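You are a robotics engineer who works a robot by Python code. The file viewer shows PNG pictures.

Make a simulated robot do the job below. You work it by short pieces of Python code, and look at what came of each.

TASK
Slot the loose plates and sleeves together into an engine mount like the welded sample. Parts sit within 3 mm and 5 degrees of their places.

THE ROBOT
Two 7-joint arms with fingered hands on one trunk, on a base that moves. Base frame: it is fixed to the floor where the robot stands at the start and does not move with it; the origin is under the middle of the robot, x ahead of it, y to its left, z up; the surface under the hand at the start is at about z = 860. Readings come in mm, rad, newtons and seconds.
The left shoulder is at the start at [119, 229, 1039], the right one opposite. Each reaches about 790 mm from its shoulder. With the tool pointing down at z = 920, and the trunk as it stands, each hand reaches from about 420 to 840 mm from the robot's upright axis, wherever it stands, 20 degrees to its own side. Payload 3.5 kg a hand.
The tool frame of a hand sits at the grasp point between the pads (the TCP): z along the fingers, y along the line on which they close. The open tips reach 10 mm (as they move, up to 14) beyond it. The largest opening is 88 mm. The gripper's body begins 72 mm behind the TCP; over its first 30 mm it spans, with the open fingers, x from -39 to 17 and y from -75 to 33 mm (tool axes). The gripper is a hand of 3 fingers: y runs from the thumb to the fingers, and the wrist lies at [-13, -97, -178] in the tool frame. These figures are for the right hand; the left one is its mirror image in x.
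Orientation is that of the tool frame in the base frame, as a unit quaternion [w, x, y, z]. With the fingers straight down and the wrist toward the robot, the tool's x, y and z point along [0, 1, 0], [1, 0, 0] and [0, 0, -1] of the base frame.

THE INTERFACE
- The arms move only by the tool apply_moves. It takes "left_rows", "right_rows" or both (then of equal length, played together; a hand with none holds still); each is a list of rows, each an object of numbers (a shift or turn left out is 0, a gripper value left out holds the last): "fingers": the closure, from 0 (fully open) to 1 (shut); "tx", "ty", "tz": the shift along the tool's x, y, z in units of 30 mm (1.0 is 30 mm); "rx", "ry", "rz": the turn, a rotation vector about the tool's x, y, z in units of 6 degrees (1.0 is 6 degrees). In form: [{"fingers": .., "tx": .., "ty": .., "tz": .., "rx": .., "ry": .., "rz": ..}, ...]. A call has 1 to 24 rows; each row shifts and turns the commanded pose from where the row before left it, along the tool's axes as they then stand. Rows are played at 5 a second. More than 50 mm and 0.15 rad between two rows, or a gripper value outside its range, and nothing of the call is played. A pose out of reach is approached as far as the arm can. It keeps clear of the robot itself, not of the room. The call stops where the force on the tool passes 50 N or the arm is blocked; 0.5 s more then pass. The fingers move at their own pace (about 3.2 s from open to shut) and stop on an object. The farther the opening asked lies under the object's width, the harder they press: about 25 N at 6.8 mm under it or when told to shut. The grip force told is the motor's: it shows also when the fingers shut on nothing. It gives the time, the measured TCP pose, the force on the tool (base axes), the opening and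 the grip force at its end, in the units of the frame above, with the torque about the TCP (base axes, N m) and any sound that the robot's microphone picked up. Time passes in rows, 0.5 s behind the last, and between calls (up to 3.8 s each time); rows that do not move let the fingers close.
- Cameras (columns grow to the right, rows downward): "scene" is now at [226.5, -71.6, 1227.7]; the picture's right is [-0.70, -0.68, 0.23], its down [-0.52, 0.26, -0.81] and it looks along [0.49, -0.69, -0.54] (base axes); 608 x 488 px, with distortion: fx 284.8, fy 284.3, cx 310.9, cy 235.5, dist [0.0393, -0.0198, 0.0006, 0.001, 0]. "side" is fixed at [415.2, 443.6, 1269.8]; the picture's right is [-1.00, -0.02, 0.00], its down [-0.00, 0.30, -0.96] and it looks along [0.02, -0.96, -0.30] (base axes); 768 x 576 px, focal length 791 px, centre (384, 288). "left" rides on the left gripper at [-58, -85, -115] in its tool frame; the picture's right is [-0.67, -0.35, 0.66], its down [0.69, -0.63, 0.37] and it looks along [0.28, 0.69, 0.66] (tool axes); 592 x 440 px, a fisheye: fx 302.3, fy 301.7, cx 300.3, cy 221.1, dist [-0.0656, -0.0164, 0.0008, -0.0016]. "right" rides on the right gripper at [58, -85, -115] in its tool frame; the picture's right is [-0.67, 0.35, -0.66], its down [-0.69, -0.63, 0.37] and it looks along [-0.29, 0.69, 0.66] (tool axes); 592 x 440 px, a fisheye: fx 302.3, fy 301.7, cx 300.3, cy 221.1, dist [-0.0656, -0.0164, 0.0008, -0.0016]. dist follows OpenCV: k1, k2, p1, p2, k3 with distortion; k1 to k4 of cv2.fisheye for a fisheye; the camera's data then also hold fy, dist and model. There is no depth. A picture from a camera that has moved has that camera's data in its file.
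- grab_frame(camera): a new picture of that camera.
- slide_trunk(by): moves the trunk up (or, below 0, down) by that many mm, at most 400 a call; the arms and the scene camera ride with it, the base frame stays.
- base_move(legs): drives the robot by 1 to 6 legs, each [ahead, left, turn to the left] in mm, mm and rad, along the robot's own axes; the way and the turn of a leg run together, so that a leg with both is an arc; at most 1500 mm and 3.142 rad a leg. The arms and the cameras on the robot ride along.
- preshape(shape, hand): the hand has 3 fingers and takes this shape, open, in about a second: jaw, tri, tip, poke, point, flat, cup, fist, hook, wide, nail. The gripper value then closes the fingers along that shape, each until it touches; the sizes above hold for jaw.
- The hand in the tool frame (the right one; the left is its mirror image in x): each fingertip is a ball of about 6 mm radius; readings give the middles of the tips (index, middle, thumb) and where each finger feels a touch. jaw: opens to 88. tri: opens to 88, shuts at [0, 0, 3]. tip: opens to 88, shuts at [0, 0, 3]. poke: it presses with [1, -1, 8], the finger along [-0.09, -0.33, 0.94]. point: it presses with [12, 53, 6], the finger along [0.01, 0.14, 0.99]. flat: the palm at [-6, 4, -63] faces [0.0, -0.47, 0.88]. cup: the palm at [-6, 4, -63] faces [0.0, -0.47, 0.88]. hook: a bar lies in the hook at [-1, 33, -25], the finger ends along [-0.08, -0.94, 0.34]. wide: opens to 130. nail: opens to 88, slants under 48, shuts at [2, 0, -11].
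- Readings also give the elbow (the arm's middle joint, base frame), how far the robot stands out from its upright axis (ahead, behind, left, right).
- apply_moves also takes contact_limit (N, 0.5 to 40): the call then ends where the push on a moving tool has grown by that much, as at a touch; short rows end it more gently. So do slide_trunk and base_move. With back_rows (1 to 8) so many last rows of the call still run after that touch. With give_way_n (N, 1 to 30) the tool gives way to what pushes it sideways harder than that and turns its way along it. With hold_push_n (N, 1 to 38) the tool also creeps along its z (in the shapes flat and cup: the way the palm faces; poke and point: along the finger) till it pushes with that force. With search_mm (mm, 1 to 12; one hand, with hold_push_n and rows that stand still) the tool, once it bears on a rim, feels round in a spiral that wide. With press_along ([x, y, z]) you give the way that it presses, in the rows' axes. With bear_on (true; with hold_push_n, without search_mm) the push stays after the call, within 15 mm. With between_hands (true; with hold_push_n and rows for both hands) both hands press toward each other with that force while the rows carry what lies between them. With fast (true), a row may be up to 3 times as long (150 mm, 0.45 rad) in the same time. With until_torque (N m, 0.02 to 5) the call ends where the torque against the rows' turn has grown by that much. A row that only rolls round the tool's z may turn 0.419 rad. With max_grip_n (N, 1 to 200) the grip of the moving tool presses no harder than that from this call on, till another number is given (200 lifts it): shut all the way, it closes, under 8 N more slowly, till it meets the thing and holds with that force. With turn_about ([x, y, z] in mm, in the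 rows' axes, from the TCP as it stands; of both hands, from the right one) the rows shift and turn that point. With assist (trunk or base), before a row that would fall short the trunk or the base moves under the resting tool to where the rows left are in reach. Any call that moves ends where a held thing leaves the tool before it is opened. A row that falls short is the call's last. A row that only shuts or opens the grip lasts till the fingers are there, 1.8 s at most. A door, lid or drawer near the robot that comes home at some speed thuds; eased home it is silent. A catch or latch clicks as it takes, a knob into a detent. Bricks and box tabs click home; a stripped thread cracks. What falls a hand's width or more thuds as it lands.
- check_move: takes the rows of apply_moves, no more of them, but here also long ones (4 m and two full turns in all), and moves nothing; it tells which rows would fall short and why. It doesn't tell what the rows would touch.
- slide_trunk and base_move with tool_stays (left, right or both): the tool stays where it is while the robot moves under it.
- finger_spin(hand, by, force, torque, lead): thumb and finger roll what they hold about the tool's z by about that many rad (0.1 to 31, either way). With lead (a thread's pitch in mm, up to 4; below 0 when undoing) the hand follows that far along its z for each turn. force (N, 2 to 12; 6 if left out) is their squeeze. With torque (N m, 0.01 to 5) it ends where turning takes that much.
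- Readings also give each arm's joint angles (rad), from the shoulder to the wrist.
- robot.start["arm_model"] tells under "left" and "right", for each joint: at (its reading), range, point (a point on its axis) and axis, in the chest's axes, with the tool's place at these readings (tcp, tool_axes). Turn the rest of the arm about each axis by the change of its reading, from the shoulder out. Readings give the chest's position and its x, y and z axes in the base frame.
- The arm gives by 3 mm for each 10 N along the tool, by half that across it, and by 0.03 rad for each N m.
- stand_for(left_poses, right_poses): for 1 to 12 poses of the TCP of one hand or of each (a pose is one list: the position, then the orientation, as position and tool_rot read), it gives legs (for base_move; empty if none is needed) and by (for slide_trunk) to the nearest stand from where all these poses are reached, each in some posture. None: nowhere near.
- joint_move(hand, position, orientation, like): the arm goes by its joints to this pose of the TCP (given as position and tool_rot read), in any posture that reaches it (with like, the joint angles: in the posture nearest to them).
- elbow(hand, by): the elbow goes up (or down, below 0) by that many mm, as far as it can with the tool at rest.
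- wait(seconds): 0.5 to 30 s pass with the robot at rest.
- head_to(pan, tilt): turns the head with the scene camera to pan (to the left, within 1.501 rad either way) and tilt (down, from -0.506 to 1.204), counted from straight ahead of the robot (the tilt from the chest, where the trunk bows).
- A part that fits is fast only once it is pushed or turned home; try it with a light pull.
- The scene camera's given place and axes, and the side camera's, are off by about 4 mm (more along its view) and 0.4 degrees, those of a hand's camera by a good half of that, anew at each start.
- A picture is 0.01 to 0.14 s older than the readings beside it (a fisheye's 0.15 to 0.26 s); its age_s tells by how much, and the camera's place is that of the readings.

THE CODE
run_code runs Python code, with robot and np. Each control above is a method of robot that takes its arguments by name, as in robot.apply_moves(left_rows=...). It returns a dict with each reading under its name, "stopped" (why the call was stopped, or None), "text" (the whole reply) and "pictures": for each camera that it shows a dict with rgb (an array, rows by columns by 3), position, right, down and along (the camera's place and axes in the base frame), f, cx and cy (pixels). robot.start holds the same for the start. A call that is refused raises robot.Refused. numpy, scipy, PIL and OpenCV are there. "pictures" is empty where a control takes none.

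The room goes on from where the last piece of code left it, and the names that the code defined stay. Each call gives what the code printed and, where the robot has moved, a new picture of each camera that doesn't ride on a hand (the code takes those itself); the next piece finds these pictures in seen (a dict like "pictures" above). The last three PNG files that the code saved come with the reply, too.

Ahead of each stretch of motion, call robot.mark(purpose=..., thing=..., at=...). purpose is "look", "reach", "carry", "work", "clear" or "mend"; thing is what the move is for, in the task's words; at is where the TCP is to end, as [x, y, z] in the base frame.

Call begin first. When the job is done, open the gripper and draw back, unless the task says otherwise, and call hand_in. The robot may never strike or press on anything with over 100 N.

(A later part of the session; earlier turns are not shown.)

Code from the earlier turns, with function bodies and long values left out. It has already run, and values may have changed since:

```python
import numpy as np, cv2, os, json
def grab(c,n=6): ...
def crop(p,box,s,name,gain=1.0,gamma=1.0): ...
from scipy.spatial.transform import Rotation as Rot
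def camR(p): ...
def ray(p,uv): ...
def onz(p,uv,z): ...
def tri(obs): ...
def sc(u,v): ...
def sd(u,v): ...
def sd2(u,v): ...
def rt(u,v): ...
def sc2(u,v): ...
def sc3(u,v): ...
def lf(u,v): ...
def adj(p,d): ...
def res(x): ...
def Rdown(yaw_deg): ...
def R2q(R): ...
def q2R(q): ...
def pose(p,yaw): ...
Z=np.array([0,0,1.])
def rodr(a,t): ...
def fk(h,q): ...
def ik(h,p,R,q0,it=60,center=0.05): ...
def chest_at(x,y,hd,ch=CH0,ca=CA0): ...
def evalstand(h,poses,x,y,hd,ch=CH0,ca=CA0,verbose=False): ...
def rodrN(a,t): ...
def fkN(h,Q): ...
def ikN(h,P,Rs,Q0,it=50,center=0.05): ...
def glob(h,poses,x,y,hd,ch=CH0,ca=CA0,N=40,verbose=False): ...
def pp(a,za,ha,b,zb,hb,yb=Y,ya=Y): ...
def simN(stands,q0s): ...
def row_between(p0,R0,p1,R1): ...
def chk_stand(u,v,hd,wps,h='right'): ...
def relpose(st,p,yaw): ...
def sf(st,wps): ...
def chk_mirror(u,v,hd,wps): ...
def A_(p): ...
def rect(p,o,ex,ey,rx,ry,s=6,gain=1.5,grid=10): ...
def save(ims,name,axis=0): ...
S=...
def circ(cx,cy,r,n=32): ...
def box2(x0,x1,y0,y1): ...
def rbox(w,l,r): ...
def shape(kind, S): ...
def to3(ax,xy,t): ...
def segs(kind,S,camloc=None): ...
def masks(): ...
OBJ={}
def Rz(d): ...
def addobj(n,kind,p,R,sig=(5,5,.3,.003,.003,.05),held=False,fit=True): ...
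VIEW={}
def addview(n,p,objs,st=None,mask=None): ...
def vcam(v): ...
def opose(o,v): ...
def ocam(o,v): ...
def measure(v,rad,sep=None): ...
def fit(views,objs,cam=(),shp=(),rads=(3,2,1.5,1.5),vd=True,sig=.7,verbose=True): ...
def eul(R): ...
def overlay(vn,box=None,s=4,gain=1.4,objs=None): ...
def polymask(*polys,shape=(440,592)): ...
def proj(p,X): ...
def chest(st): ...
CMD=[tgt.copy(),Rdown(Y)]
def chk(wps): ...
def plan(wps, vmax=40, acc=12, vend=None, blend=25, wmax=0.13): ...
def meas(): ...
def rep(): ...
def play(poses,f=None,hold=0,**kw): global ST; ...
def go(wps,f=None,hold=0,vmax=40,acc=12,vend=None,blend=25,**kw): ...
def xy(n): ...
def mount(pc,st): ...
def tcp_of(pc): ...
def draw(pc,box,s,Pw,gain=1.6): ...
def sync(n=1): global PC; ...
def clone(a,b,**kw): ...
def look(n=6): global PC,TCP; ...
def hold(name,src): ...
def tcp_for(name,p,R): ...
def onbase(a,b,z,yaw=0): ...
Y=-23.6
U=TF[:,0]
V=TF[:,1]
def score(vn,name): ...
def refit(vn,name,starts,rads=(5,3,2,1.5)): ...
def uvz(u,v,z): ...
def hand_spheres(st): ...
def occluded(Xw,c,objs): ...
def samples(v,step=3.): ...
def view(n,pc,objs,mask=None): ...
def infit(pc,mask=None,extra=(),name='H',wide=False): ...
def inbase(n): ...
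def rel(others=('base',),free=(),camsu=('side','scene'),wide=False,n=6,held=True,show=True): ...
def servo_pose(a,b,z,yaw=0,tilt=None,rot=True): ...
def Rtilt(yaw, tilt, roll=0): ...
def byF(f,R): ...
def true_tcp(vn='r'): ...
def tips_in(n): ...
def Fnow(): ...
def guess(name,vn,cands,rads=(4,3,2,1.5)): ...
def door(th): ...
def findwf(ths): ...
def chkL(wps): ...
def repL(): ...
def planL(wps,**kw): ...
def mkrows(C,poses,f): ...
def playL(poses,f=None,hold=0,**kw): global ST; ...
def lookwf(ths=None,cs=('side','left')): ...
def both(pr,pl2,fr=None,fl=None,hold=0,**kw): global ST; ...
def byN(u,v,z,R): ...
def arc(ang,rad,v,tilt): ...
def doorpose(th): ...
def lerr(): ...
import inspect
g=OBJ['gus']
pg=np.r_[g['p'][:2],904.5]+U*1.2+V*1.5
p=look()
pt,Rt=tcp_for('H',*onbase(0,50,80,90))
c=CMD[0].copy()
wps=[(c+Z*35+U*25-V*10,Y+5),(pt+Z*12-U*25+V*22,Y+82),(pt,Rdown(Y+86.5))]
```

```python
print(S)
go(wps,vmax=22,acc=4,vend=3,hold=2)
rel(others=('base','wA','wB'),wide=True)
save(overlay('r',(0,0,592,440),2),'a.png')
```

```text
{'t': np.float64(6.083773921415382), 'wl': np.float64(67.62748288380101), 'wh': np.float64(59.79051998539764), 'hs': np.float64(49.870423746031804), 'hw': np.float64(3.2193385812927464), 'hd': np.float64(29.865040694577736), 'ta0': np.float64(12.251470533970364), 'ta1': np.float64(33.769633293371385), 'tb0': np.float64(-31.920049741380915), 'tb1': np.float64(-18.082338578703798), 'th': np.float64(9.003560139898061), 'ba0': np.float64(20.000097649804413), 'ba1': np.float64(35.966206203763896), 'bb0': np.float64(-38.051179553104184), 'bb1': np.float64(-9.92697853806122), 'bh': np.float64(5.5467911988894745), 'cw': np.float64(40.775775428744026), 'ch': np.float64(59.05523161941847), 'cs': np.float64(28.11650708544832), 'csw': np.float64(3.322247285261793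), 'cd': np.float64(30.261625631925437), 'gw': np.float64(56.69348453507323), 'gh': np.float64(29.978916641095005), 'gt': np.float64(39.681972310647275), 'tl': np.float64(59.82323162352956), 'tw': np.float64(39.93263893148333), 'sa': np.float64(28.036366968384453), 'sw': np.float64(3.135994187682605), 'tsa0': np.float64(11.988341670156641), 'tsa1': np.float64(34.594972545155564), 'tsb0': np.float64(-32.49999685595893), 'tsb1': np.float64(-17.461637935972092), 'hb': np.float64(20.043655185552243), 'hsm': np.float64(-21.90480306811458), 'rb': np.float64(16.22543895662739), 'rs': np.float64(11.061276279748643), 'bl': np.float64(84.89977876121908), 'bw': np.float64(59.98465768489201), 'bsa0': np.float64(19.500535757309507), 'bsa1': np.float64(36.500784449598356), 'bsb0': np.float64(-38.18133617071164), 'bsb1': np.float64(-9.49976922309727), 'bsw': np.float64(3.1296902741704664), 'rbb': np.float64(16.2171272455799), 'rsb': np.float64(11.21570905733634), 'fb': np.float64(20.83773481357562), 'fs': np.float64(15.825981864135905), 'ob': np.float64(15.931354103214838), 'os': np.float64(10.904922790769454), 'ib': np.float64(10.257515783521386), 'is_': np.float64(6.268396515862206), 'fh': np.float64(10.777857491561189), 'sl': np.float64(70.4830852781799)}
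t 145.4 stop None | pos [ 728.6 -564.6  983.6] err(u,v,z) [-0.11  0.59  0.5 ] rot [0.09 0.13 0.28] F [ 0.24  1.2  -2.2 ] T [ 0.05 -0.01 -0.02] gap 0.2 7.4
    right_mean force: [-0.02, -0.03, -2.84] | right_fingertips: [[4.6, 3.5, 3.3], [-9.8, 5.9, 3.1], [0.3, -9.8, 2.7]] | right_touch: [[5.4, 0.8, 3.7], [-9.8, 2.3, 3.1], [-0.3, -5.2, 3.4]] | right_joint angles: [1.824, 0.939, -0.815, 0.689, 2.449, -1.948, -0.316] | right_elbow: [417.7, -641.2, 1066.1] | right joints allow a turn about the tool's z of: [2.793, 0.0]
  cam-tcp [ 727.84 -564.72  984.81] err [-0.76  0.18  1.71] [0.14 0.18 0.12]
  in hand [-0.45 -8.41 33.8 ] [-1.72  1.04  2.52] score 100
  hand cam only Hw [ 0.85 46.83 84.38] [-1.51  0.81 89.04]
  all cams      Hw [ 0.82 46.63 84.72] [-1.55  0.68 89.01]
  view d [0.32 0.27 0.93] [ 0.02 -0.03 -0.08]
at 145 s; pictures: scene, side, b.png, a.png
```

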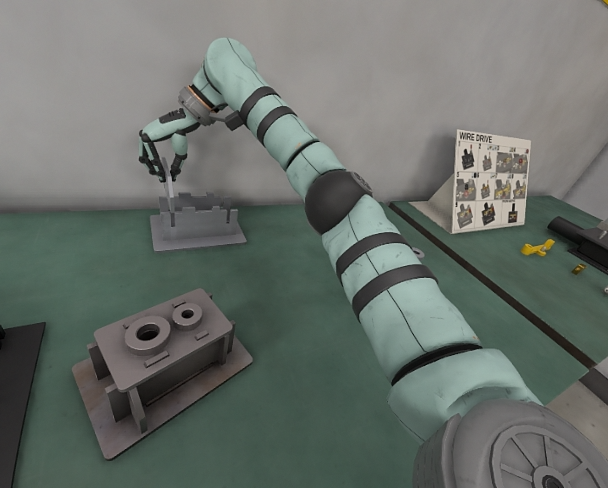

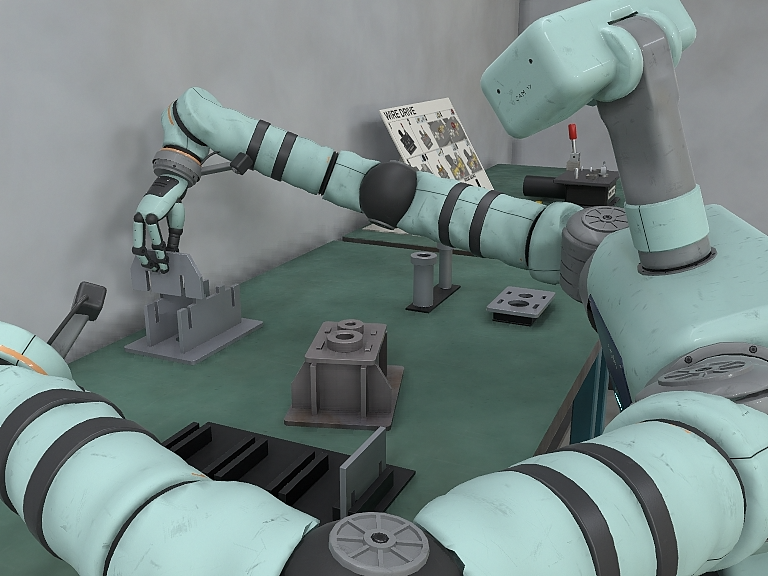

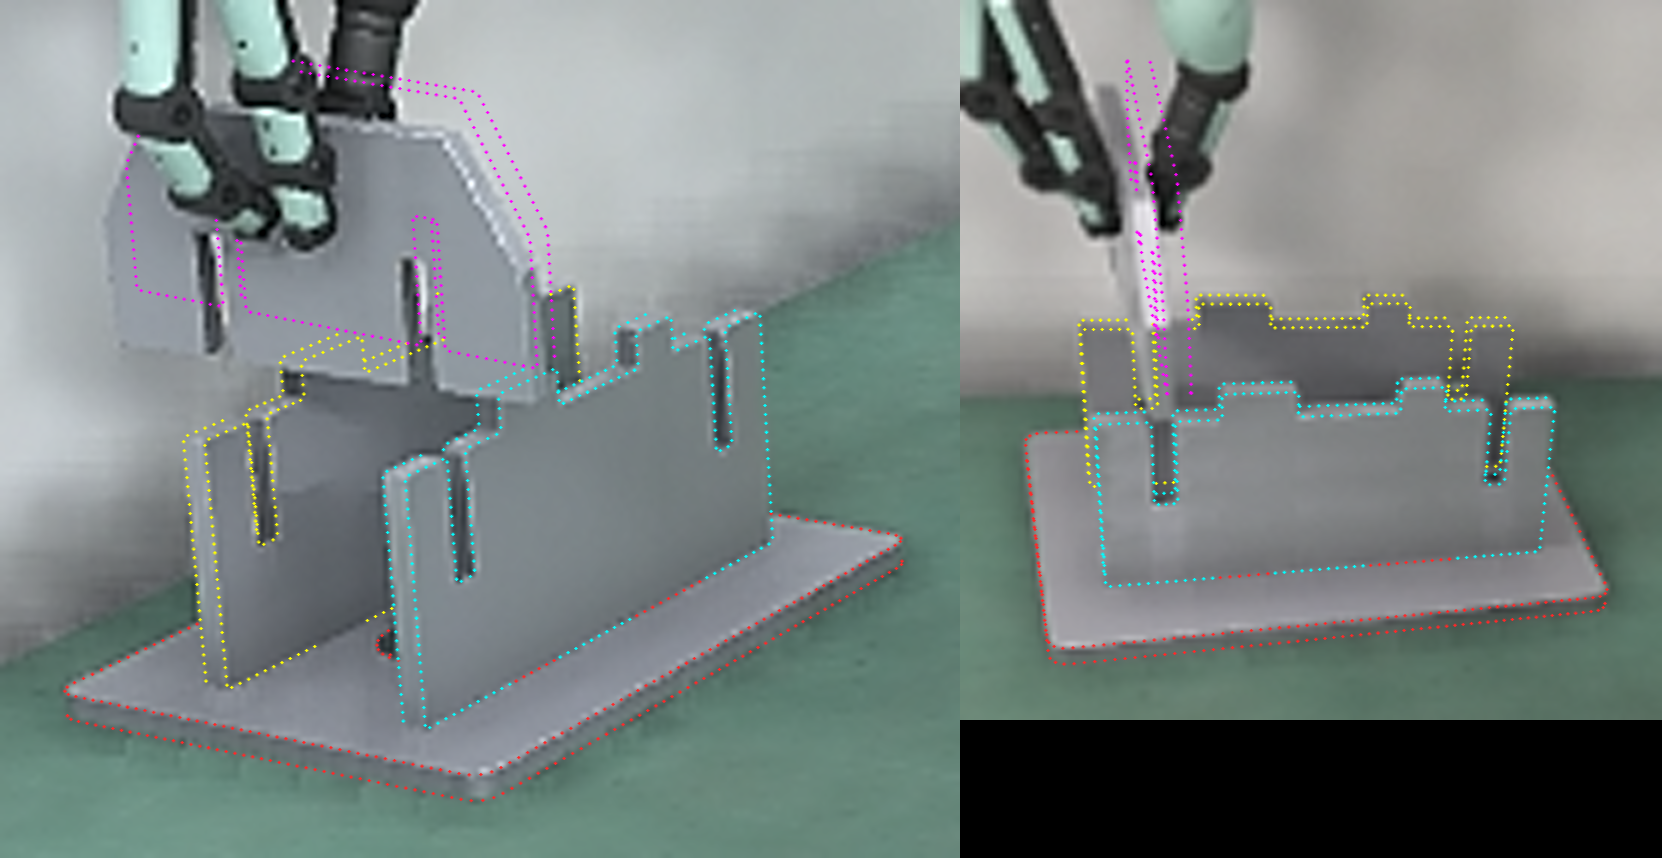

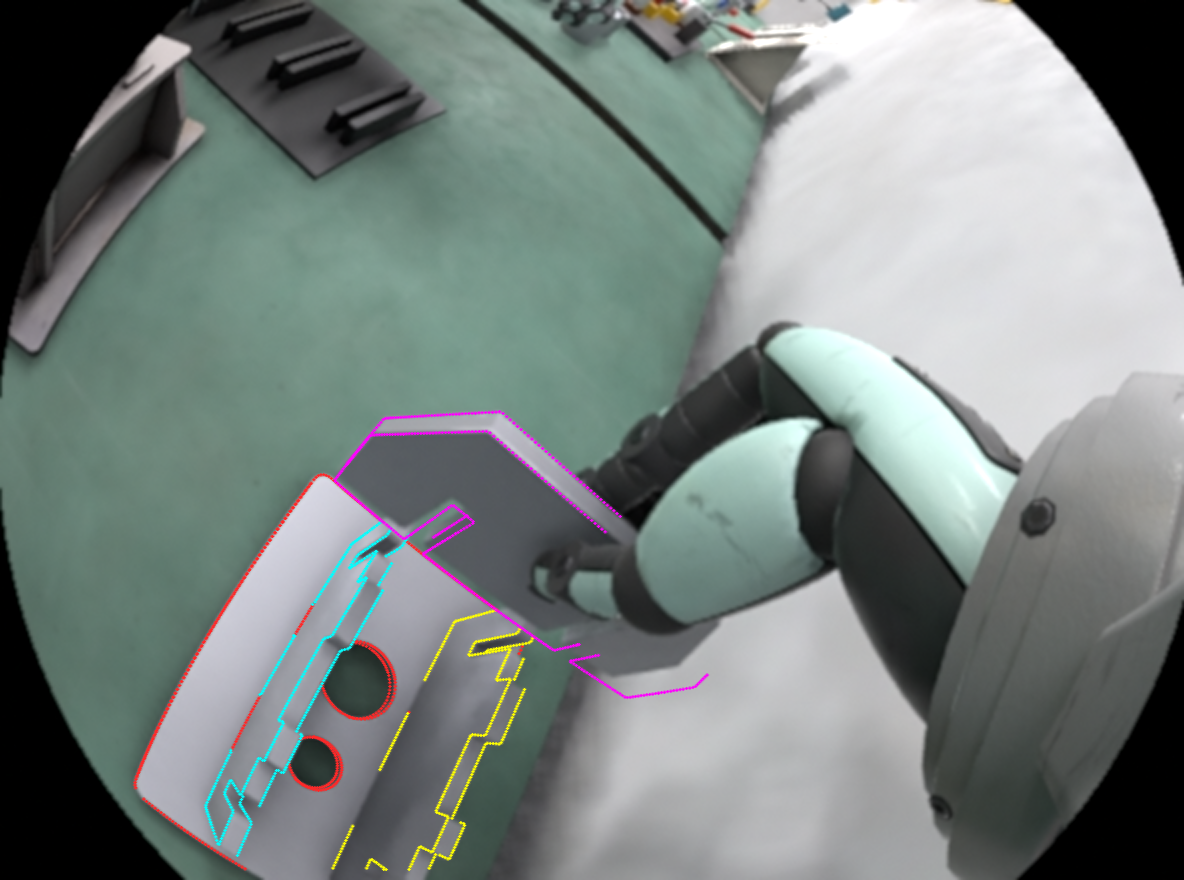

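```python
def rel2(H0,others=('base','wA','wB'),free=(),starts=None,camsu=('side','scene'),n=6,box=(40,100,500,440),s=3,piv=(0,-2.5,3.),sigp=1.5,shp=()):
    p=look(n); ob=list(others); piv=np.array(piv,float); kind=OBJ['H']['kind']
    rz=.1 if kind not in('big','small') else 1e-3
    def setH(pp,RR): addobj('Hw',kind,TCP[0]+TCP[1]@pp,TCP[1]@RR,(sigp*2,sigp*2,sigp,.1,.1,rz))
    setH(*H0); vs=['r']+list(camsu)
    view('r',p,ob+['Hw']); VIEW['r']['sig']=np.r_[1.5,1.5,1.5,.006,.006,.006]
    for c in camsu: view(c,grab(c,n),ob+['Hw']); VIEW[c]['sig']=np.r_[.5,.5,.5,.002,.002,.002]*(.2 if c=='side' else 1.5)
    OBJ['Hw']['fit']=False; fit(vs,[],rads=(4,3,2,1.5),verbose=False); d0={v:VIEW[v]['d'].copy() for v in vs}
    best=None
    for rv in (starts or [(0,0,0),(0,3,0),(0,-3,0),(0,0,3),(0,0,-3),(3,0,0),(-3,0,0)]):
        dR=Rot.from_rotvec(np.radians(rv)).as_matrix(); setH(piv+dR@(H0[0]-piv),dR@H0[1])
        for v in vs: VIEW[v]['d']=d0[v].copy()
        fit(vs,['Hw'],rads=(4,3,2,1.5),vd=False,verbose=False); sc=[score(v,'Hw') for v in vs]
        if best is None or sum(sc)>sum(best[0]): best=(sc,OBJ['Hw']['p'].copy(),OBJ['Hw']['R'].copy())
    o=OBJ['Hw']; o['p'],o['R']=best[1:]; o['p0']=o['p'].copy(); o['R0']=o['R'].copy()
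    fit(vs,['Hw']+list(free),shp=shp,rads=(2,1.5,1.5),verbose=False)
    for f in ['Hw']+list(free): print('  ',f,*(inbase(f) if f!='base' else (OBJ[f]['p'],eul(OBJ[f]['R']))),[round(score(v,f)) for v in vs])
    if shp: print({k:round(float(S[k]),2) for k in shp})
    h=OBJ['H']; h['p']=TCP[1].T@(o['p']-TCP[0]); h['R']=TCP[1].T@o['R']; h['p0']=h['p'].copy(); h['R0']=h['R'].copy()
    print('   in hand',h['p'],eul(Rdown(0)@h['R']),'view d',VIEW['r']['d'][:3],np.degrees(VIEW['r']['d'][3:]))
    save(overlay('r',box,s),'a.png'); save([overlay(c,s=6) for c in camsu],'b.png',1)
def HH(): return OBJ['H']['p'].copy(),OBJ['H']['R'].copy()
import time; t=time.time()
H0=(np.array([-1.,-2.5,40.3]),Rdown(0).T@Rz(3))
rel2(H0,starts=[(a,b,c) for a in (-3,2) for b in (-4,0,4) for c in (-4,0,4)],free=('wA','wB')); print(time.time()-t)
```

```text
cam-tcp [ 727.84 -564.72  984.81] err [-0.76  0.18  1.71] [0.14 0.18 0.12]
   Hw [ 0.2  53.54 76.59] [ 0.2   1.09 91.25] [99, 40, 19]
   wA [28.06 -0.25  0.03] [ 0.05 -0.34 -0.21] [71, 44, 6]
   wB [-28.02   0.24  -0.05] [-0.14 -0.14 -0.  ] [61, 56, 19]
   in hand [-0.13 -1.22 41.94] [0.02 1.23 4.64] view d [-0.3 -0.4  0.7] [ 0.12 -0.17  0.09]
24.592875719070435
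at 145 s; pictures: a.png, b.png
```

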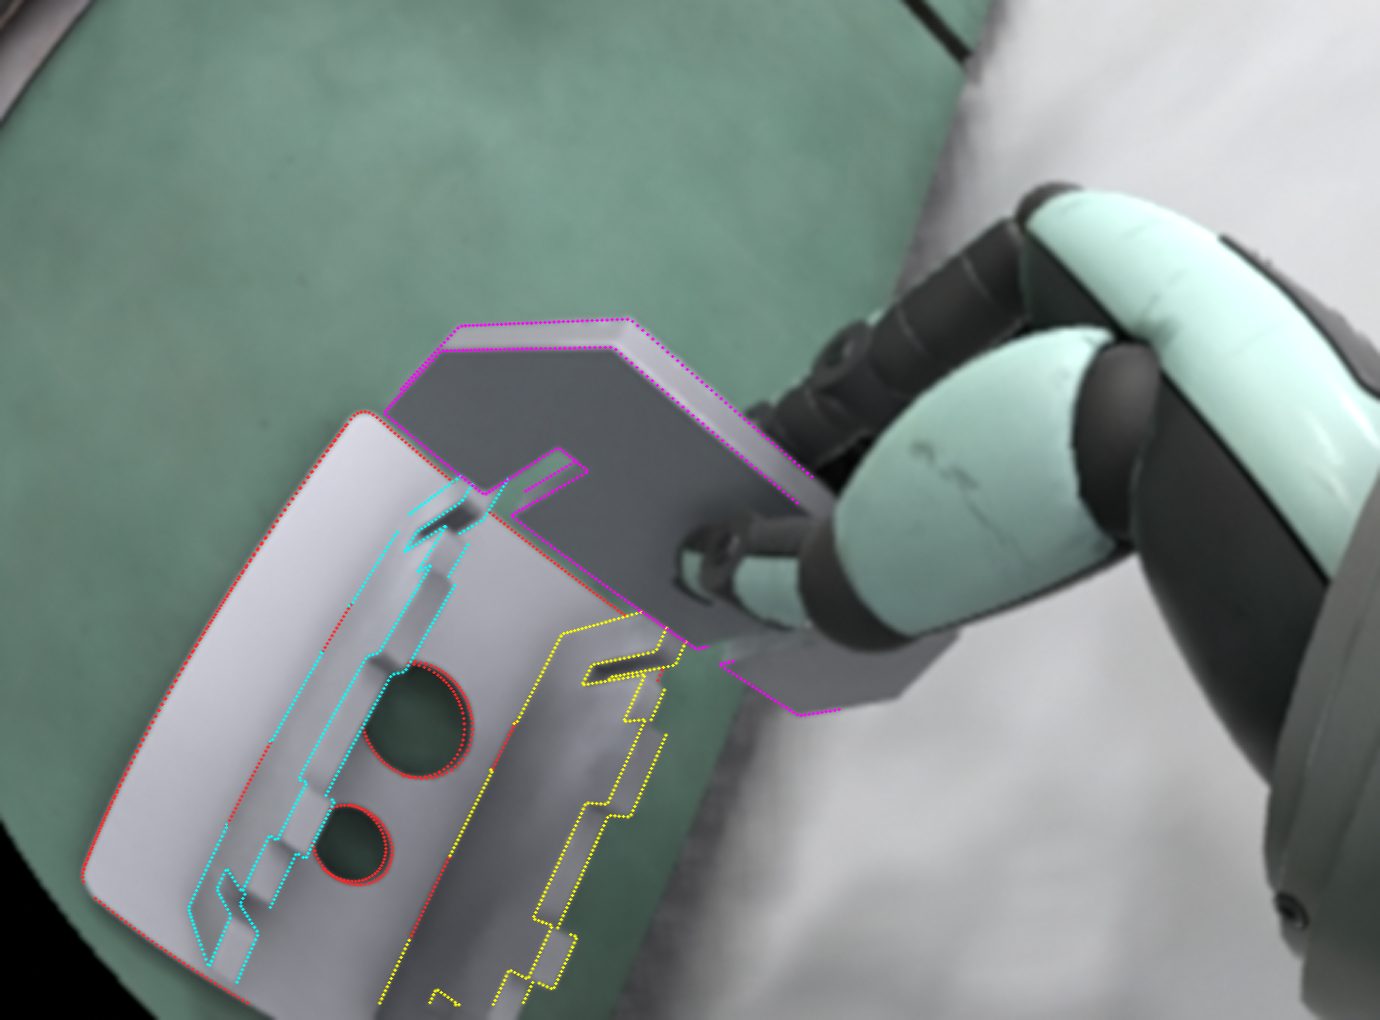

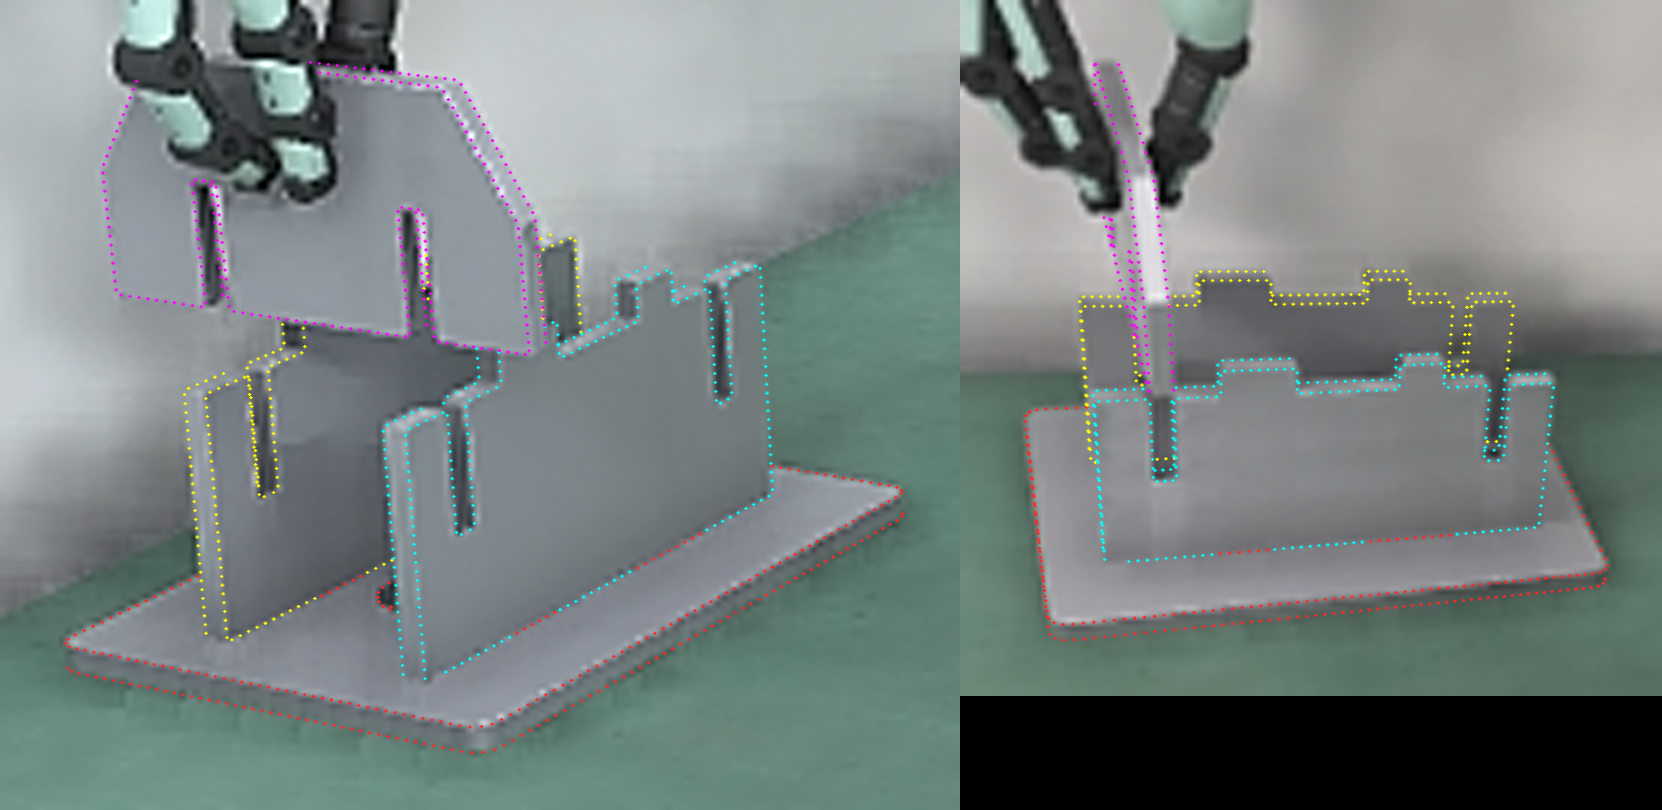

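```python
ps=servo_pose(0,50.2,62.5,90); print(chk([ps,servo_pose(0,50,0,90)]))
go([ps],vmax=6,acc=2,vend=1.5,hold=3)
rel2(HH(),free=('wA','wB'),shp=('gw','gh','gt','ch','csw','cd'),box=(100,120,340,300),s=6)
```

```text
every row is in reach
t 147.0 stop None | pos [ 725.5 -568.3  969.2] err(u,v,z) [-1.16  0.09  0.18] rot [-0.03  0.14  0.11] F [-0.27 -0.12 -1.6 ] T [0.04 0.02 0.01] gap 0.2 8.1
    right_mean force: [0.08, -0.01, -2.91] | right_fingertips: [[4.6, 3.5, 3.3], [-9.8, 5.9, 3.1], [0.3, -9.8, 2.7]] | right_touch: [[5.0, 1.4, 4.7], [-10.5, 1.6, 3.0], [0.4, -5.6, 3.2]] | right_joint angles: [1.758, 0.983, -0.798, 0.785, 2.428, -1.876, -0.312] | right_elbow: [415.3, -653.3, 1055.9] | right joints allow a turn about the tool's z of: [2.793, -0.175]
  cam-tcp [ 724.6  -569.47  969.23] err [-1.52 -1.33  0.21] [-0.05  0.14  0.05]
   Hw [-0.37 48.55 62.2 ] [ 0.16  0.2  89.91] [109, 47, 18]
   wA [28.13 -0.16  0.13] [ 0.18 -0.08 -0.1 ] [65, 40, 8]
   wB [-28.13   0.33  -0.06] [-0.03  0.23  0.07] [62, 54, 13]
{'gw': 56.88, 'gh': 29.86, 'gt': 39.8, 'ch': 59.14, 'csw': 3.36, 'cd': 30.5}
   in hand [-0.5  -1.16 40.75] [0.21 1.23 4.63] view d [ 1.   -0.66  0.15] [ 0.11 -0.07 -0.08]
at 147 s; pictures: scene, side, a.png, b.png
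```

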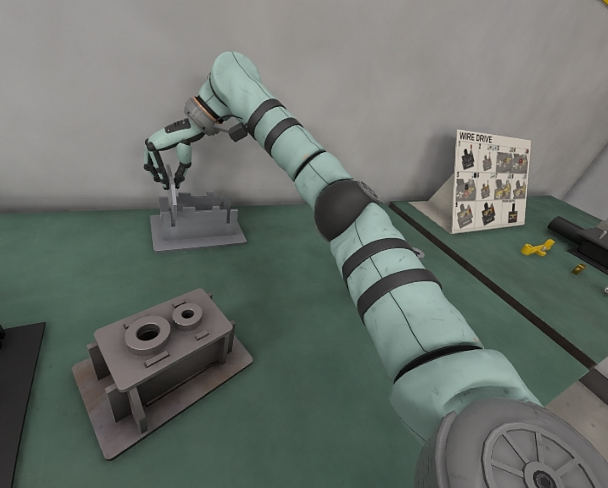

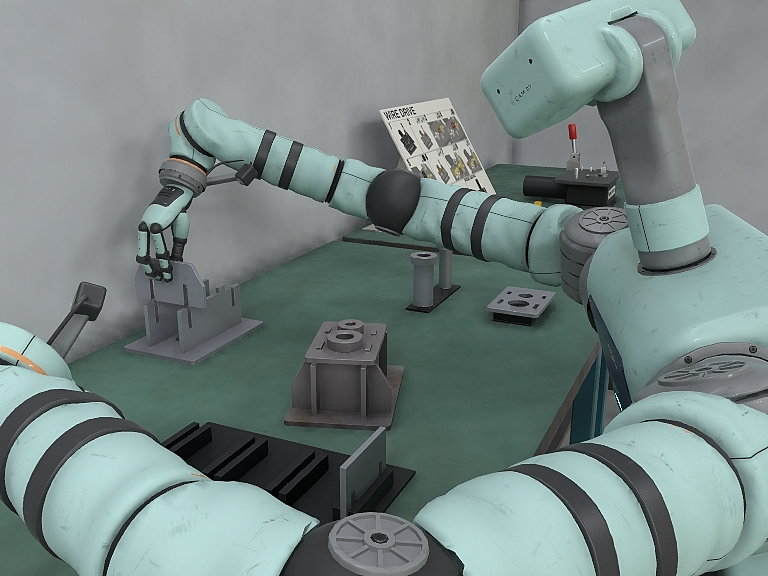

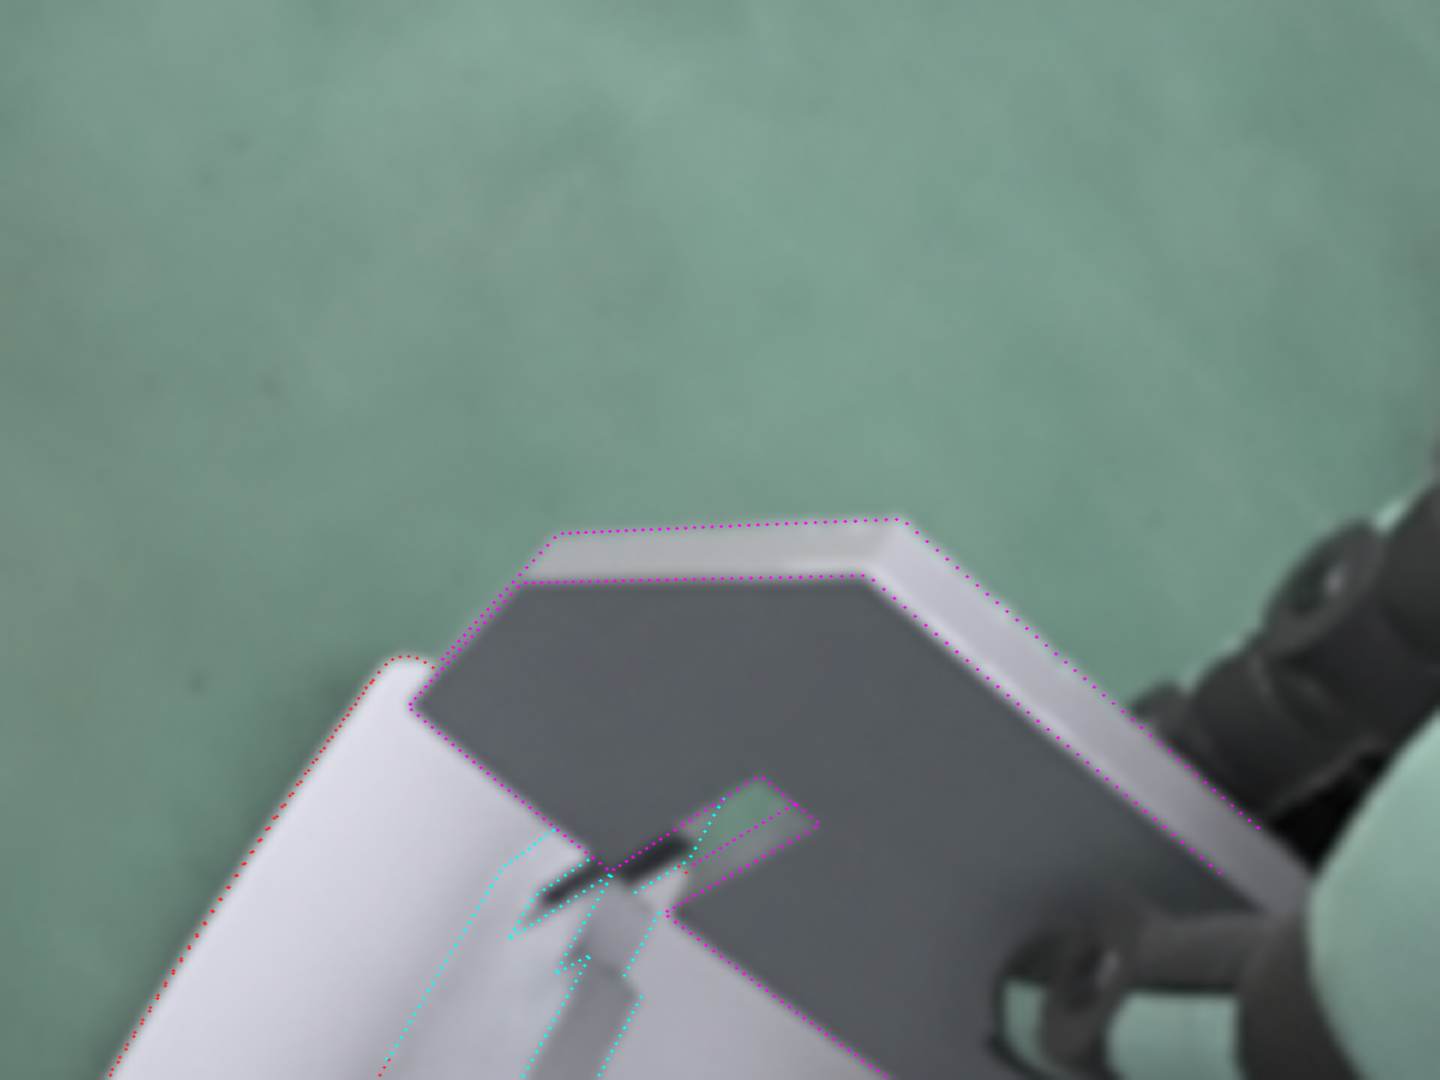

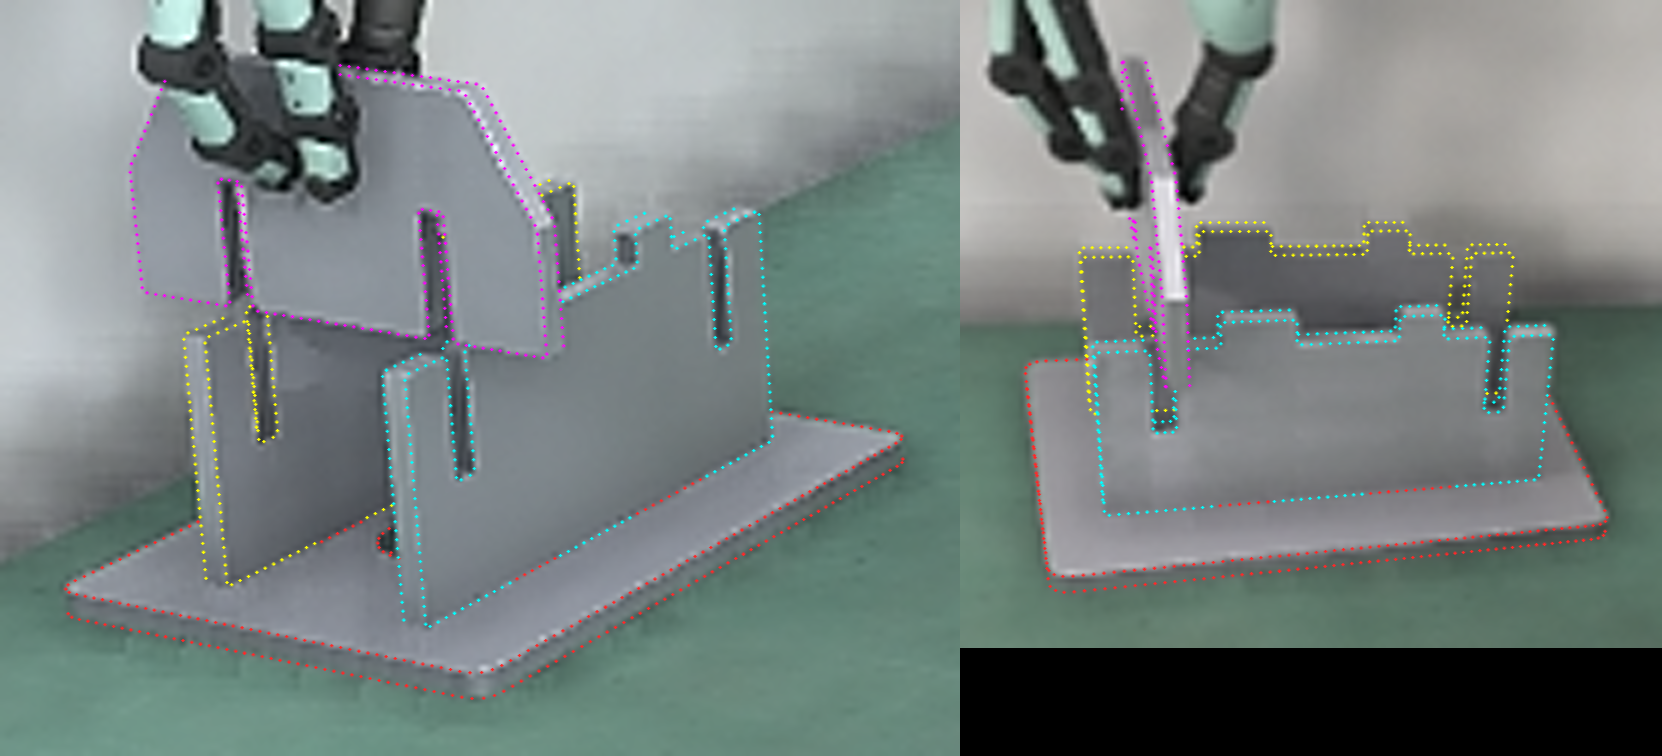

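```python
vs=['r','side','scene']
for v in vs: VIEW[v]['sig']=np.r_[2,2,2,.008,.008,.008]
for n,a in(('wA',28.05),('wB',-28.05)):
    pp,RR=onbase(a,0,0); OBJ[n]['p0']=pp; OBJ[n]['R0']=RR; OBJ[n]['sig']=np.array([.15,.4,.1,.003,.003,.003])
fit(vs,['Hw','wA','wB'],rads=(4,3,3,2,2,1.5),verbose=True)
for f in ['Hw','wA','wB']: print(f,*inbase(f))
print(OBJ['base']['p'],eul(OBJ['base']['R']))
save(overlay('r',(50,200,330,440),6),'a.png'); save([overlay(c,s=7) for c in ('side','scene')],'b.png',1)
```

```text
view r [ 0.89 -0.91  0.2 ] [ 0.16 -0.08 -0.03] {'base': (193, 0.13), 'wA': (98, 0.17), 'wB': (121, 0.3), 'Hw': (144, 0.15)}
view side [ 0.14 -0.2  -1.06] [ 0.01 -0.01 -0.03] {'base': (130, 0.17), 'wA': (53, 0.16), 'wB': (76, 0.19), 'Hw': (62, 0.17)}
view scene [ 0.05 -0.08 -0.  ] [ 0.03  0.03 -0.03] {'base': (91, 0.1), 'wA': (12, 0.17), 'wB': (25, 0.2), 'Hw': (27, 0.2)}
obj Hw [ 724.73 -570.01  928.53] [ 0.12  0.2  66.35] +- [0.18 0.2  0.24] [0.19 0.25 0.14]
obj wA [ 731.45 -626.14  866.28] [  0.06  -0.05 -23.65] +- [0.11 0.21 0.1 ] [0.15 0.12 0.12]
obj wB [ 680.09 -603.23  866.26] [ -0.04   0.1  -23.54] +- [0.12 0.22 0.1 ] [0.15 0.13 0.09]
Hw [-0.47 48.57 62.25] [ 0.13  0.21 89.94]
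wA [28.14 -0.2   0.  ] [ 0.05 -0.05 -0.07]
wB [-28.1    0.25  -0.  ] [-0.04  0.11  0.04]
[ 705.74 -614.7   866.27] [  0.01  -0.01 -23.59]
at 147 s; pictures: a.png, b.png
```

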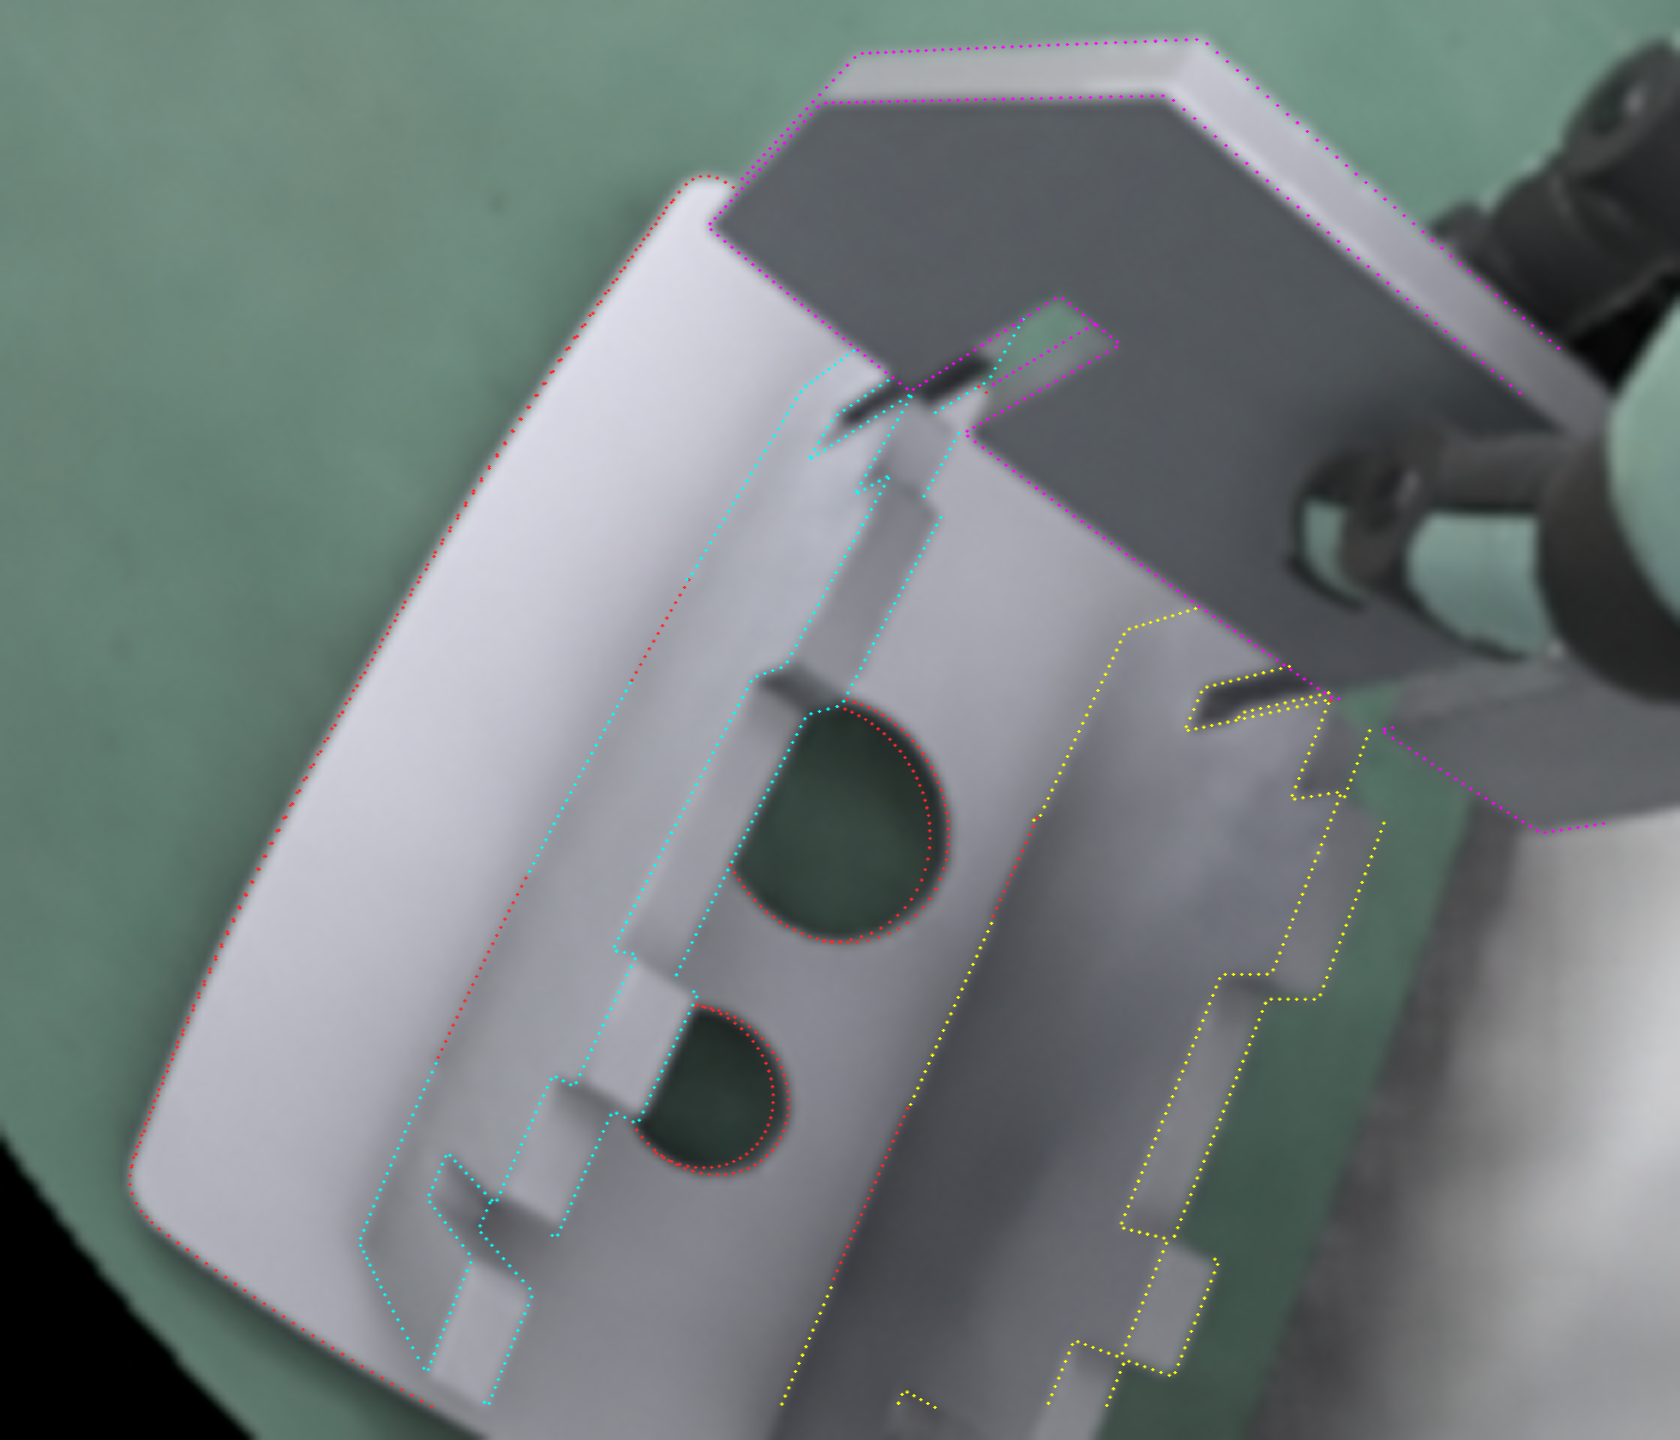

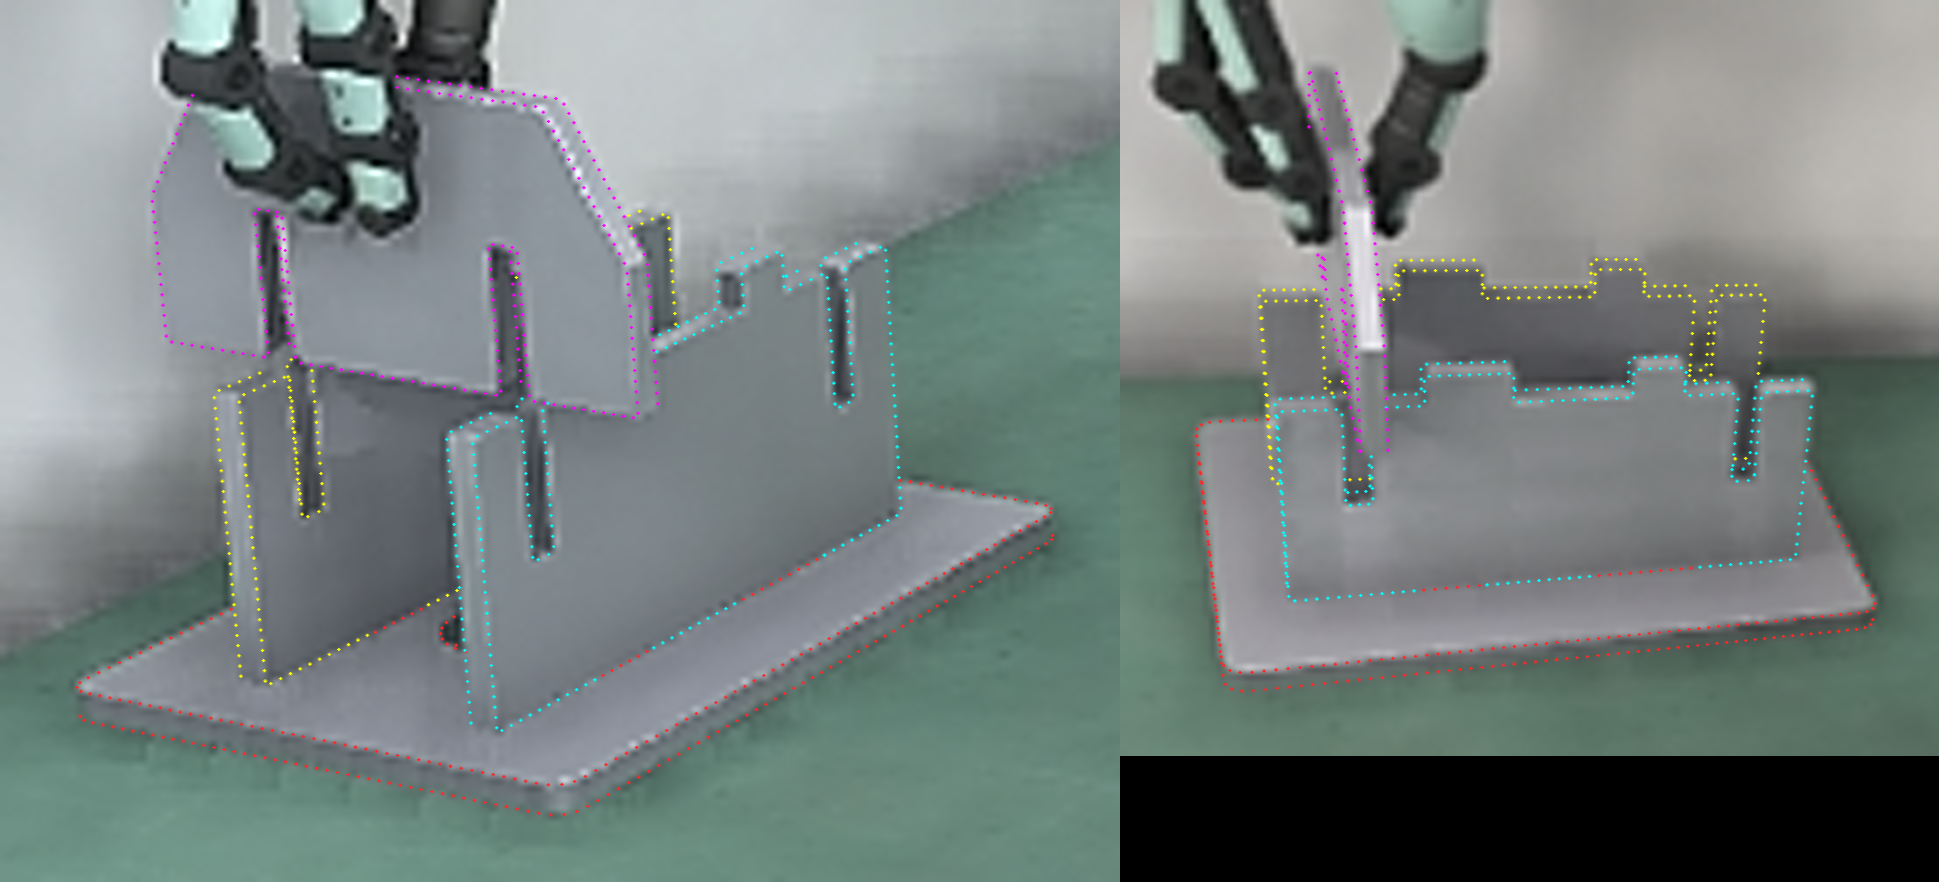

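```python
play([servo_pose(0,49.9,z,89.75) for z in (61.8,61.0)],hold=2)
rel2(HH(),starts=[(0,0,0),(0,2,0),(0,-2,0)],box=(130,220,310,350),s=8)
```

```text
t 147.9 stop None | pos [ 725.6 -567.7  968.4] err(u,v,z) [-1.68 -0.5   0.63] rot [-0.24  0.27  0.29] F [ 0.13 -0.05 -4.  ] T [-0.01 -0.   -0.02] gap 0.2 7.4
    right_mean force: [-0.18, 0.09, -2.77] | right_fingertips: [[4.6, 3.5, 3.3], [-9.8, 5.9, 3.1], [0.3, -9.8, 2.7]] | right_touch: [[5.3, 1.0, 3.3], [-9.3, 1.5, 3.2], [0.0, -5.4, 3.0]] | right_joint angles: [1.754, 0.983, -0.796, 0.787, 2.424, -1.873, -0.316] | right_elbow: [409.8, -654.2, 1053.6] | right joints allow a turn about the tool's z of: [2.793, -0.175]
  cam-tcp [ 724.22 -568.89  967.1 ] err [-2.47 -2.15 -0.67] [-0.26  0.13  0.29]
   Hw [ 0.05 49.3  60.59] [ 0.09  0.19 89.96] [105, 44, 17]
   in hand [-1.36 -0.7  40.23] [0.28 1.22 4.61] view d [ 2.33 -0.57  0.5 ] [ 0.13 -0.01 -0.13]
at 148 s; pictures: scene, side, a.png, b.png
```

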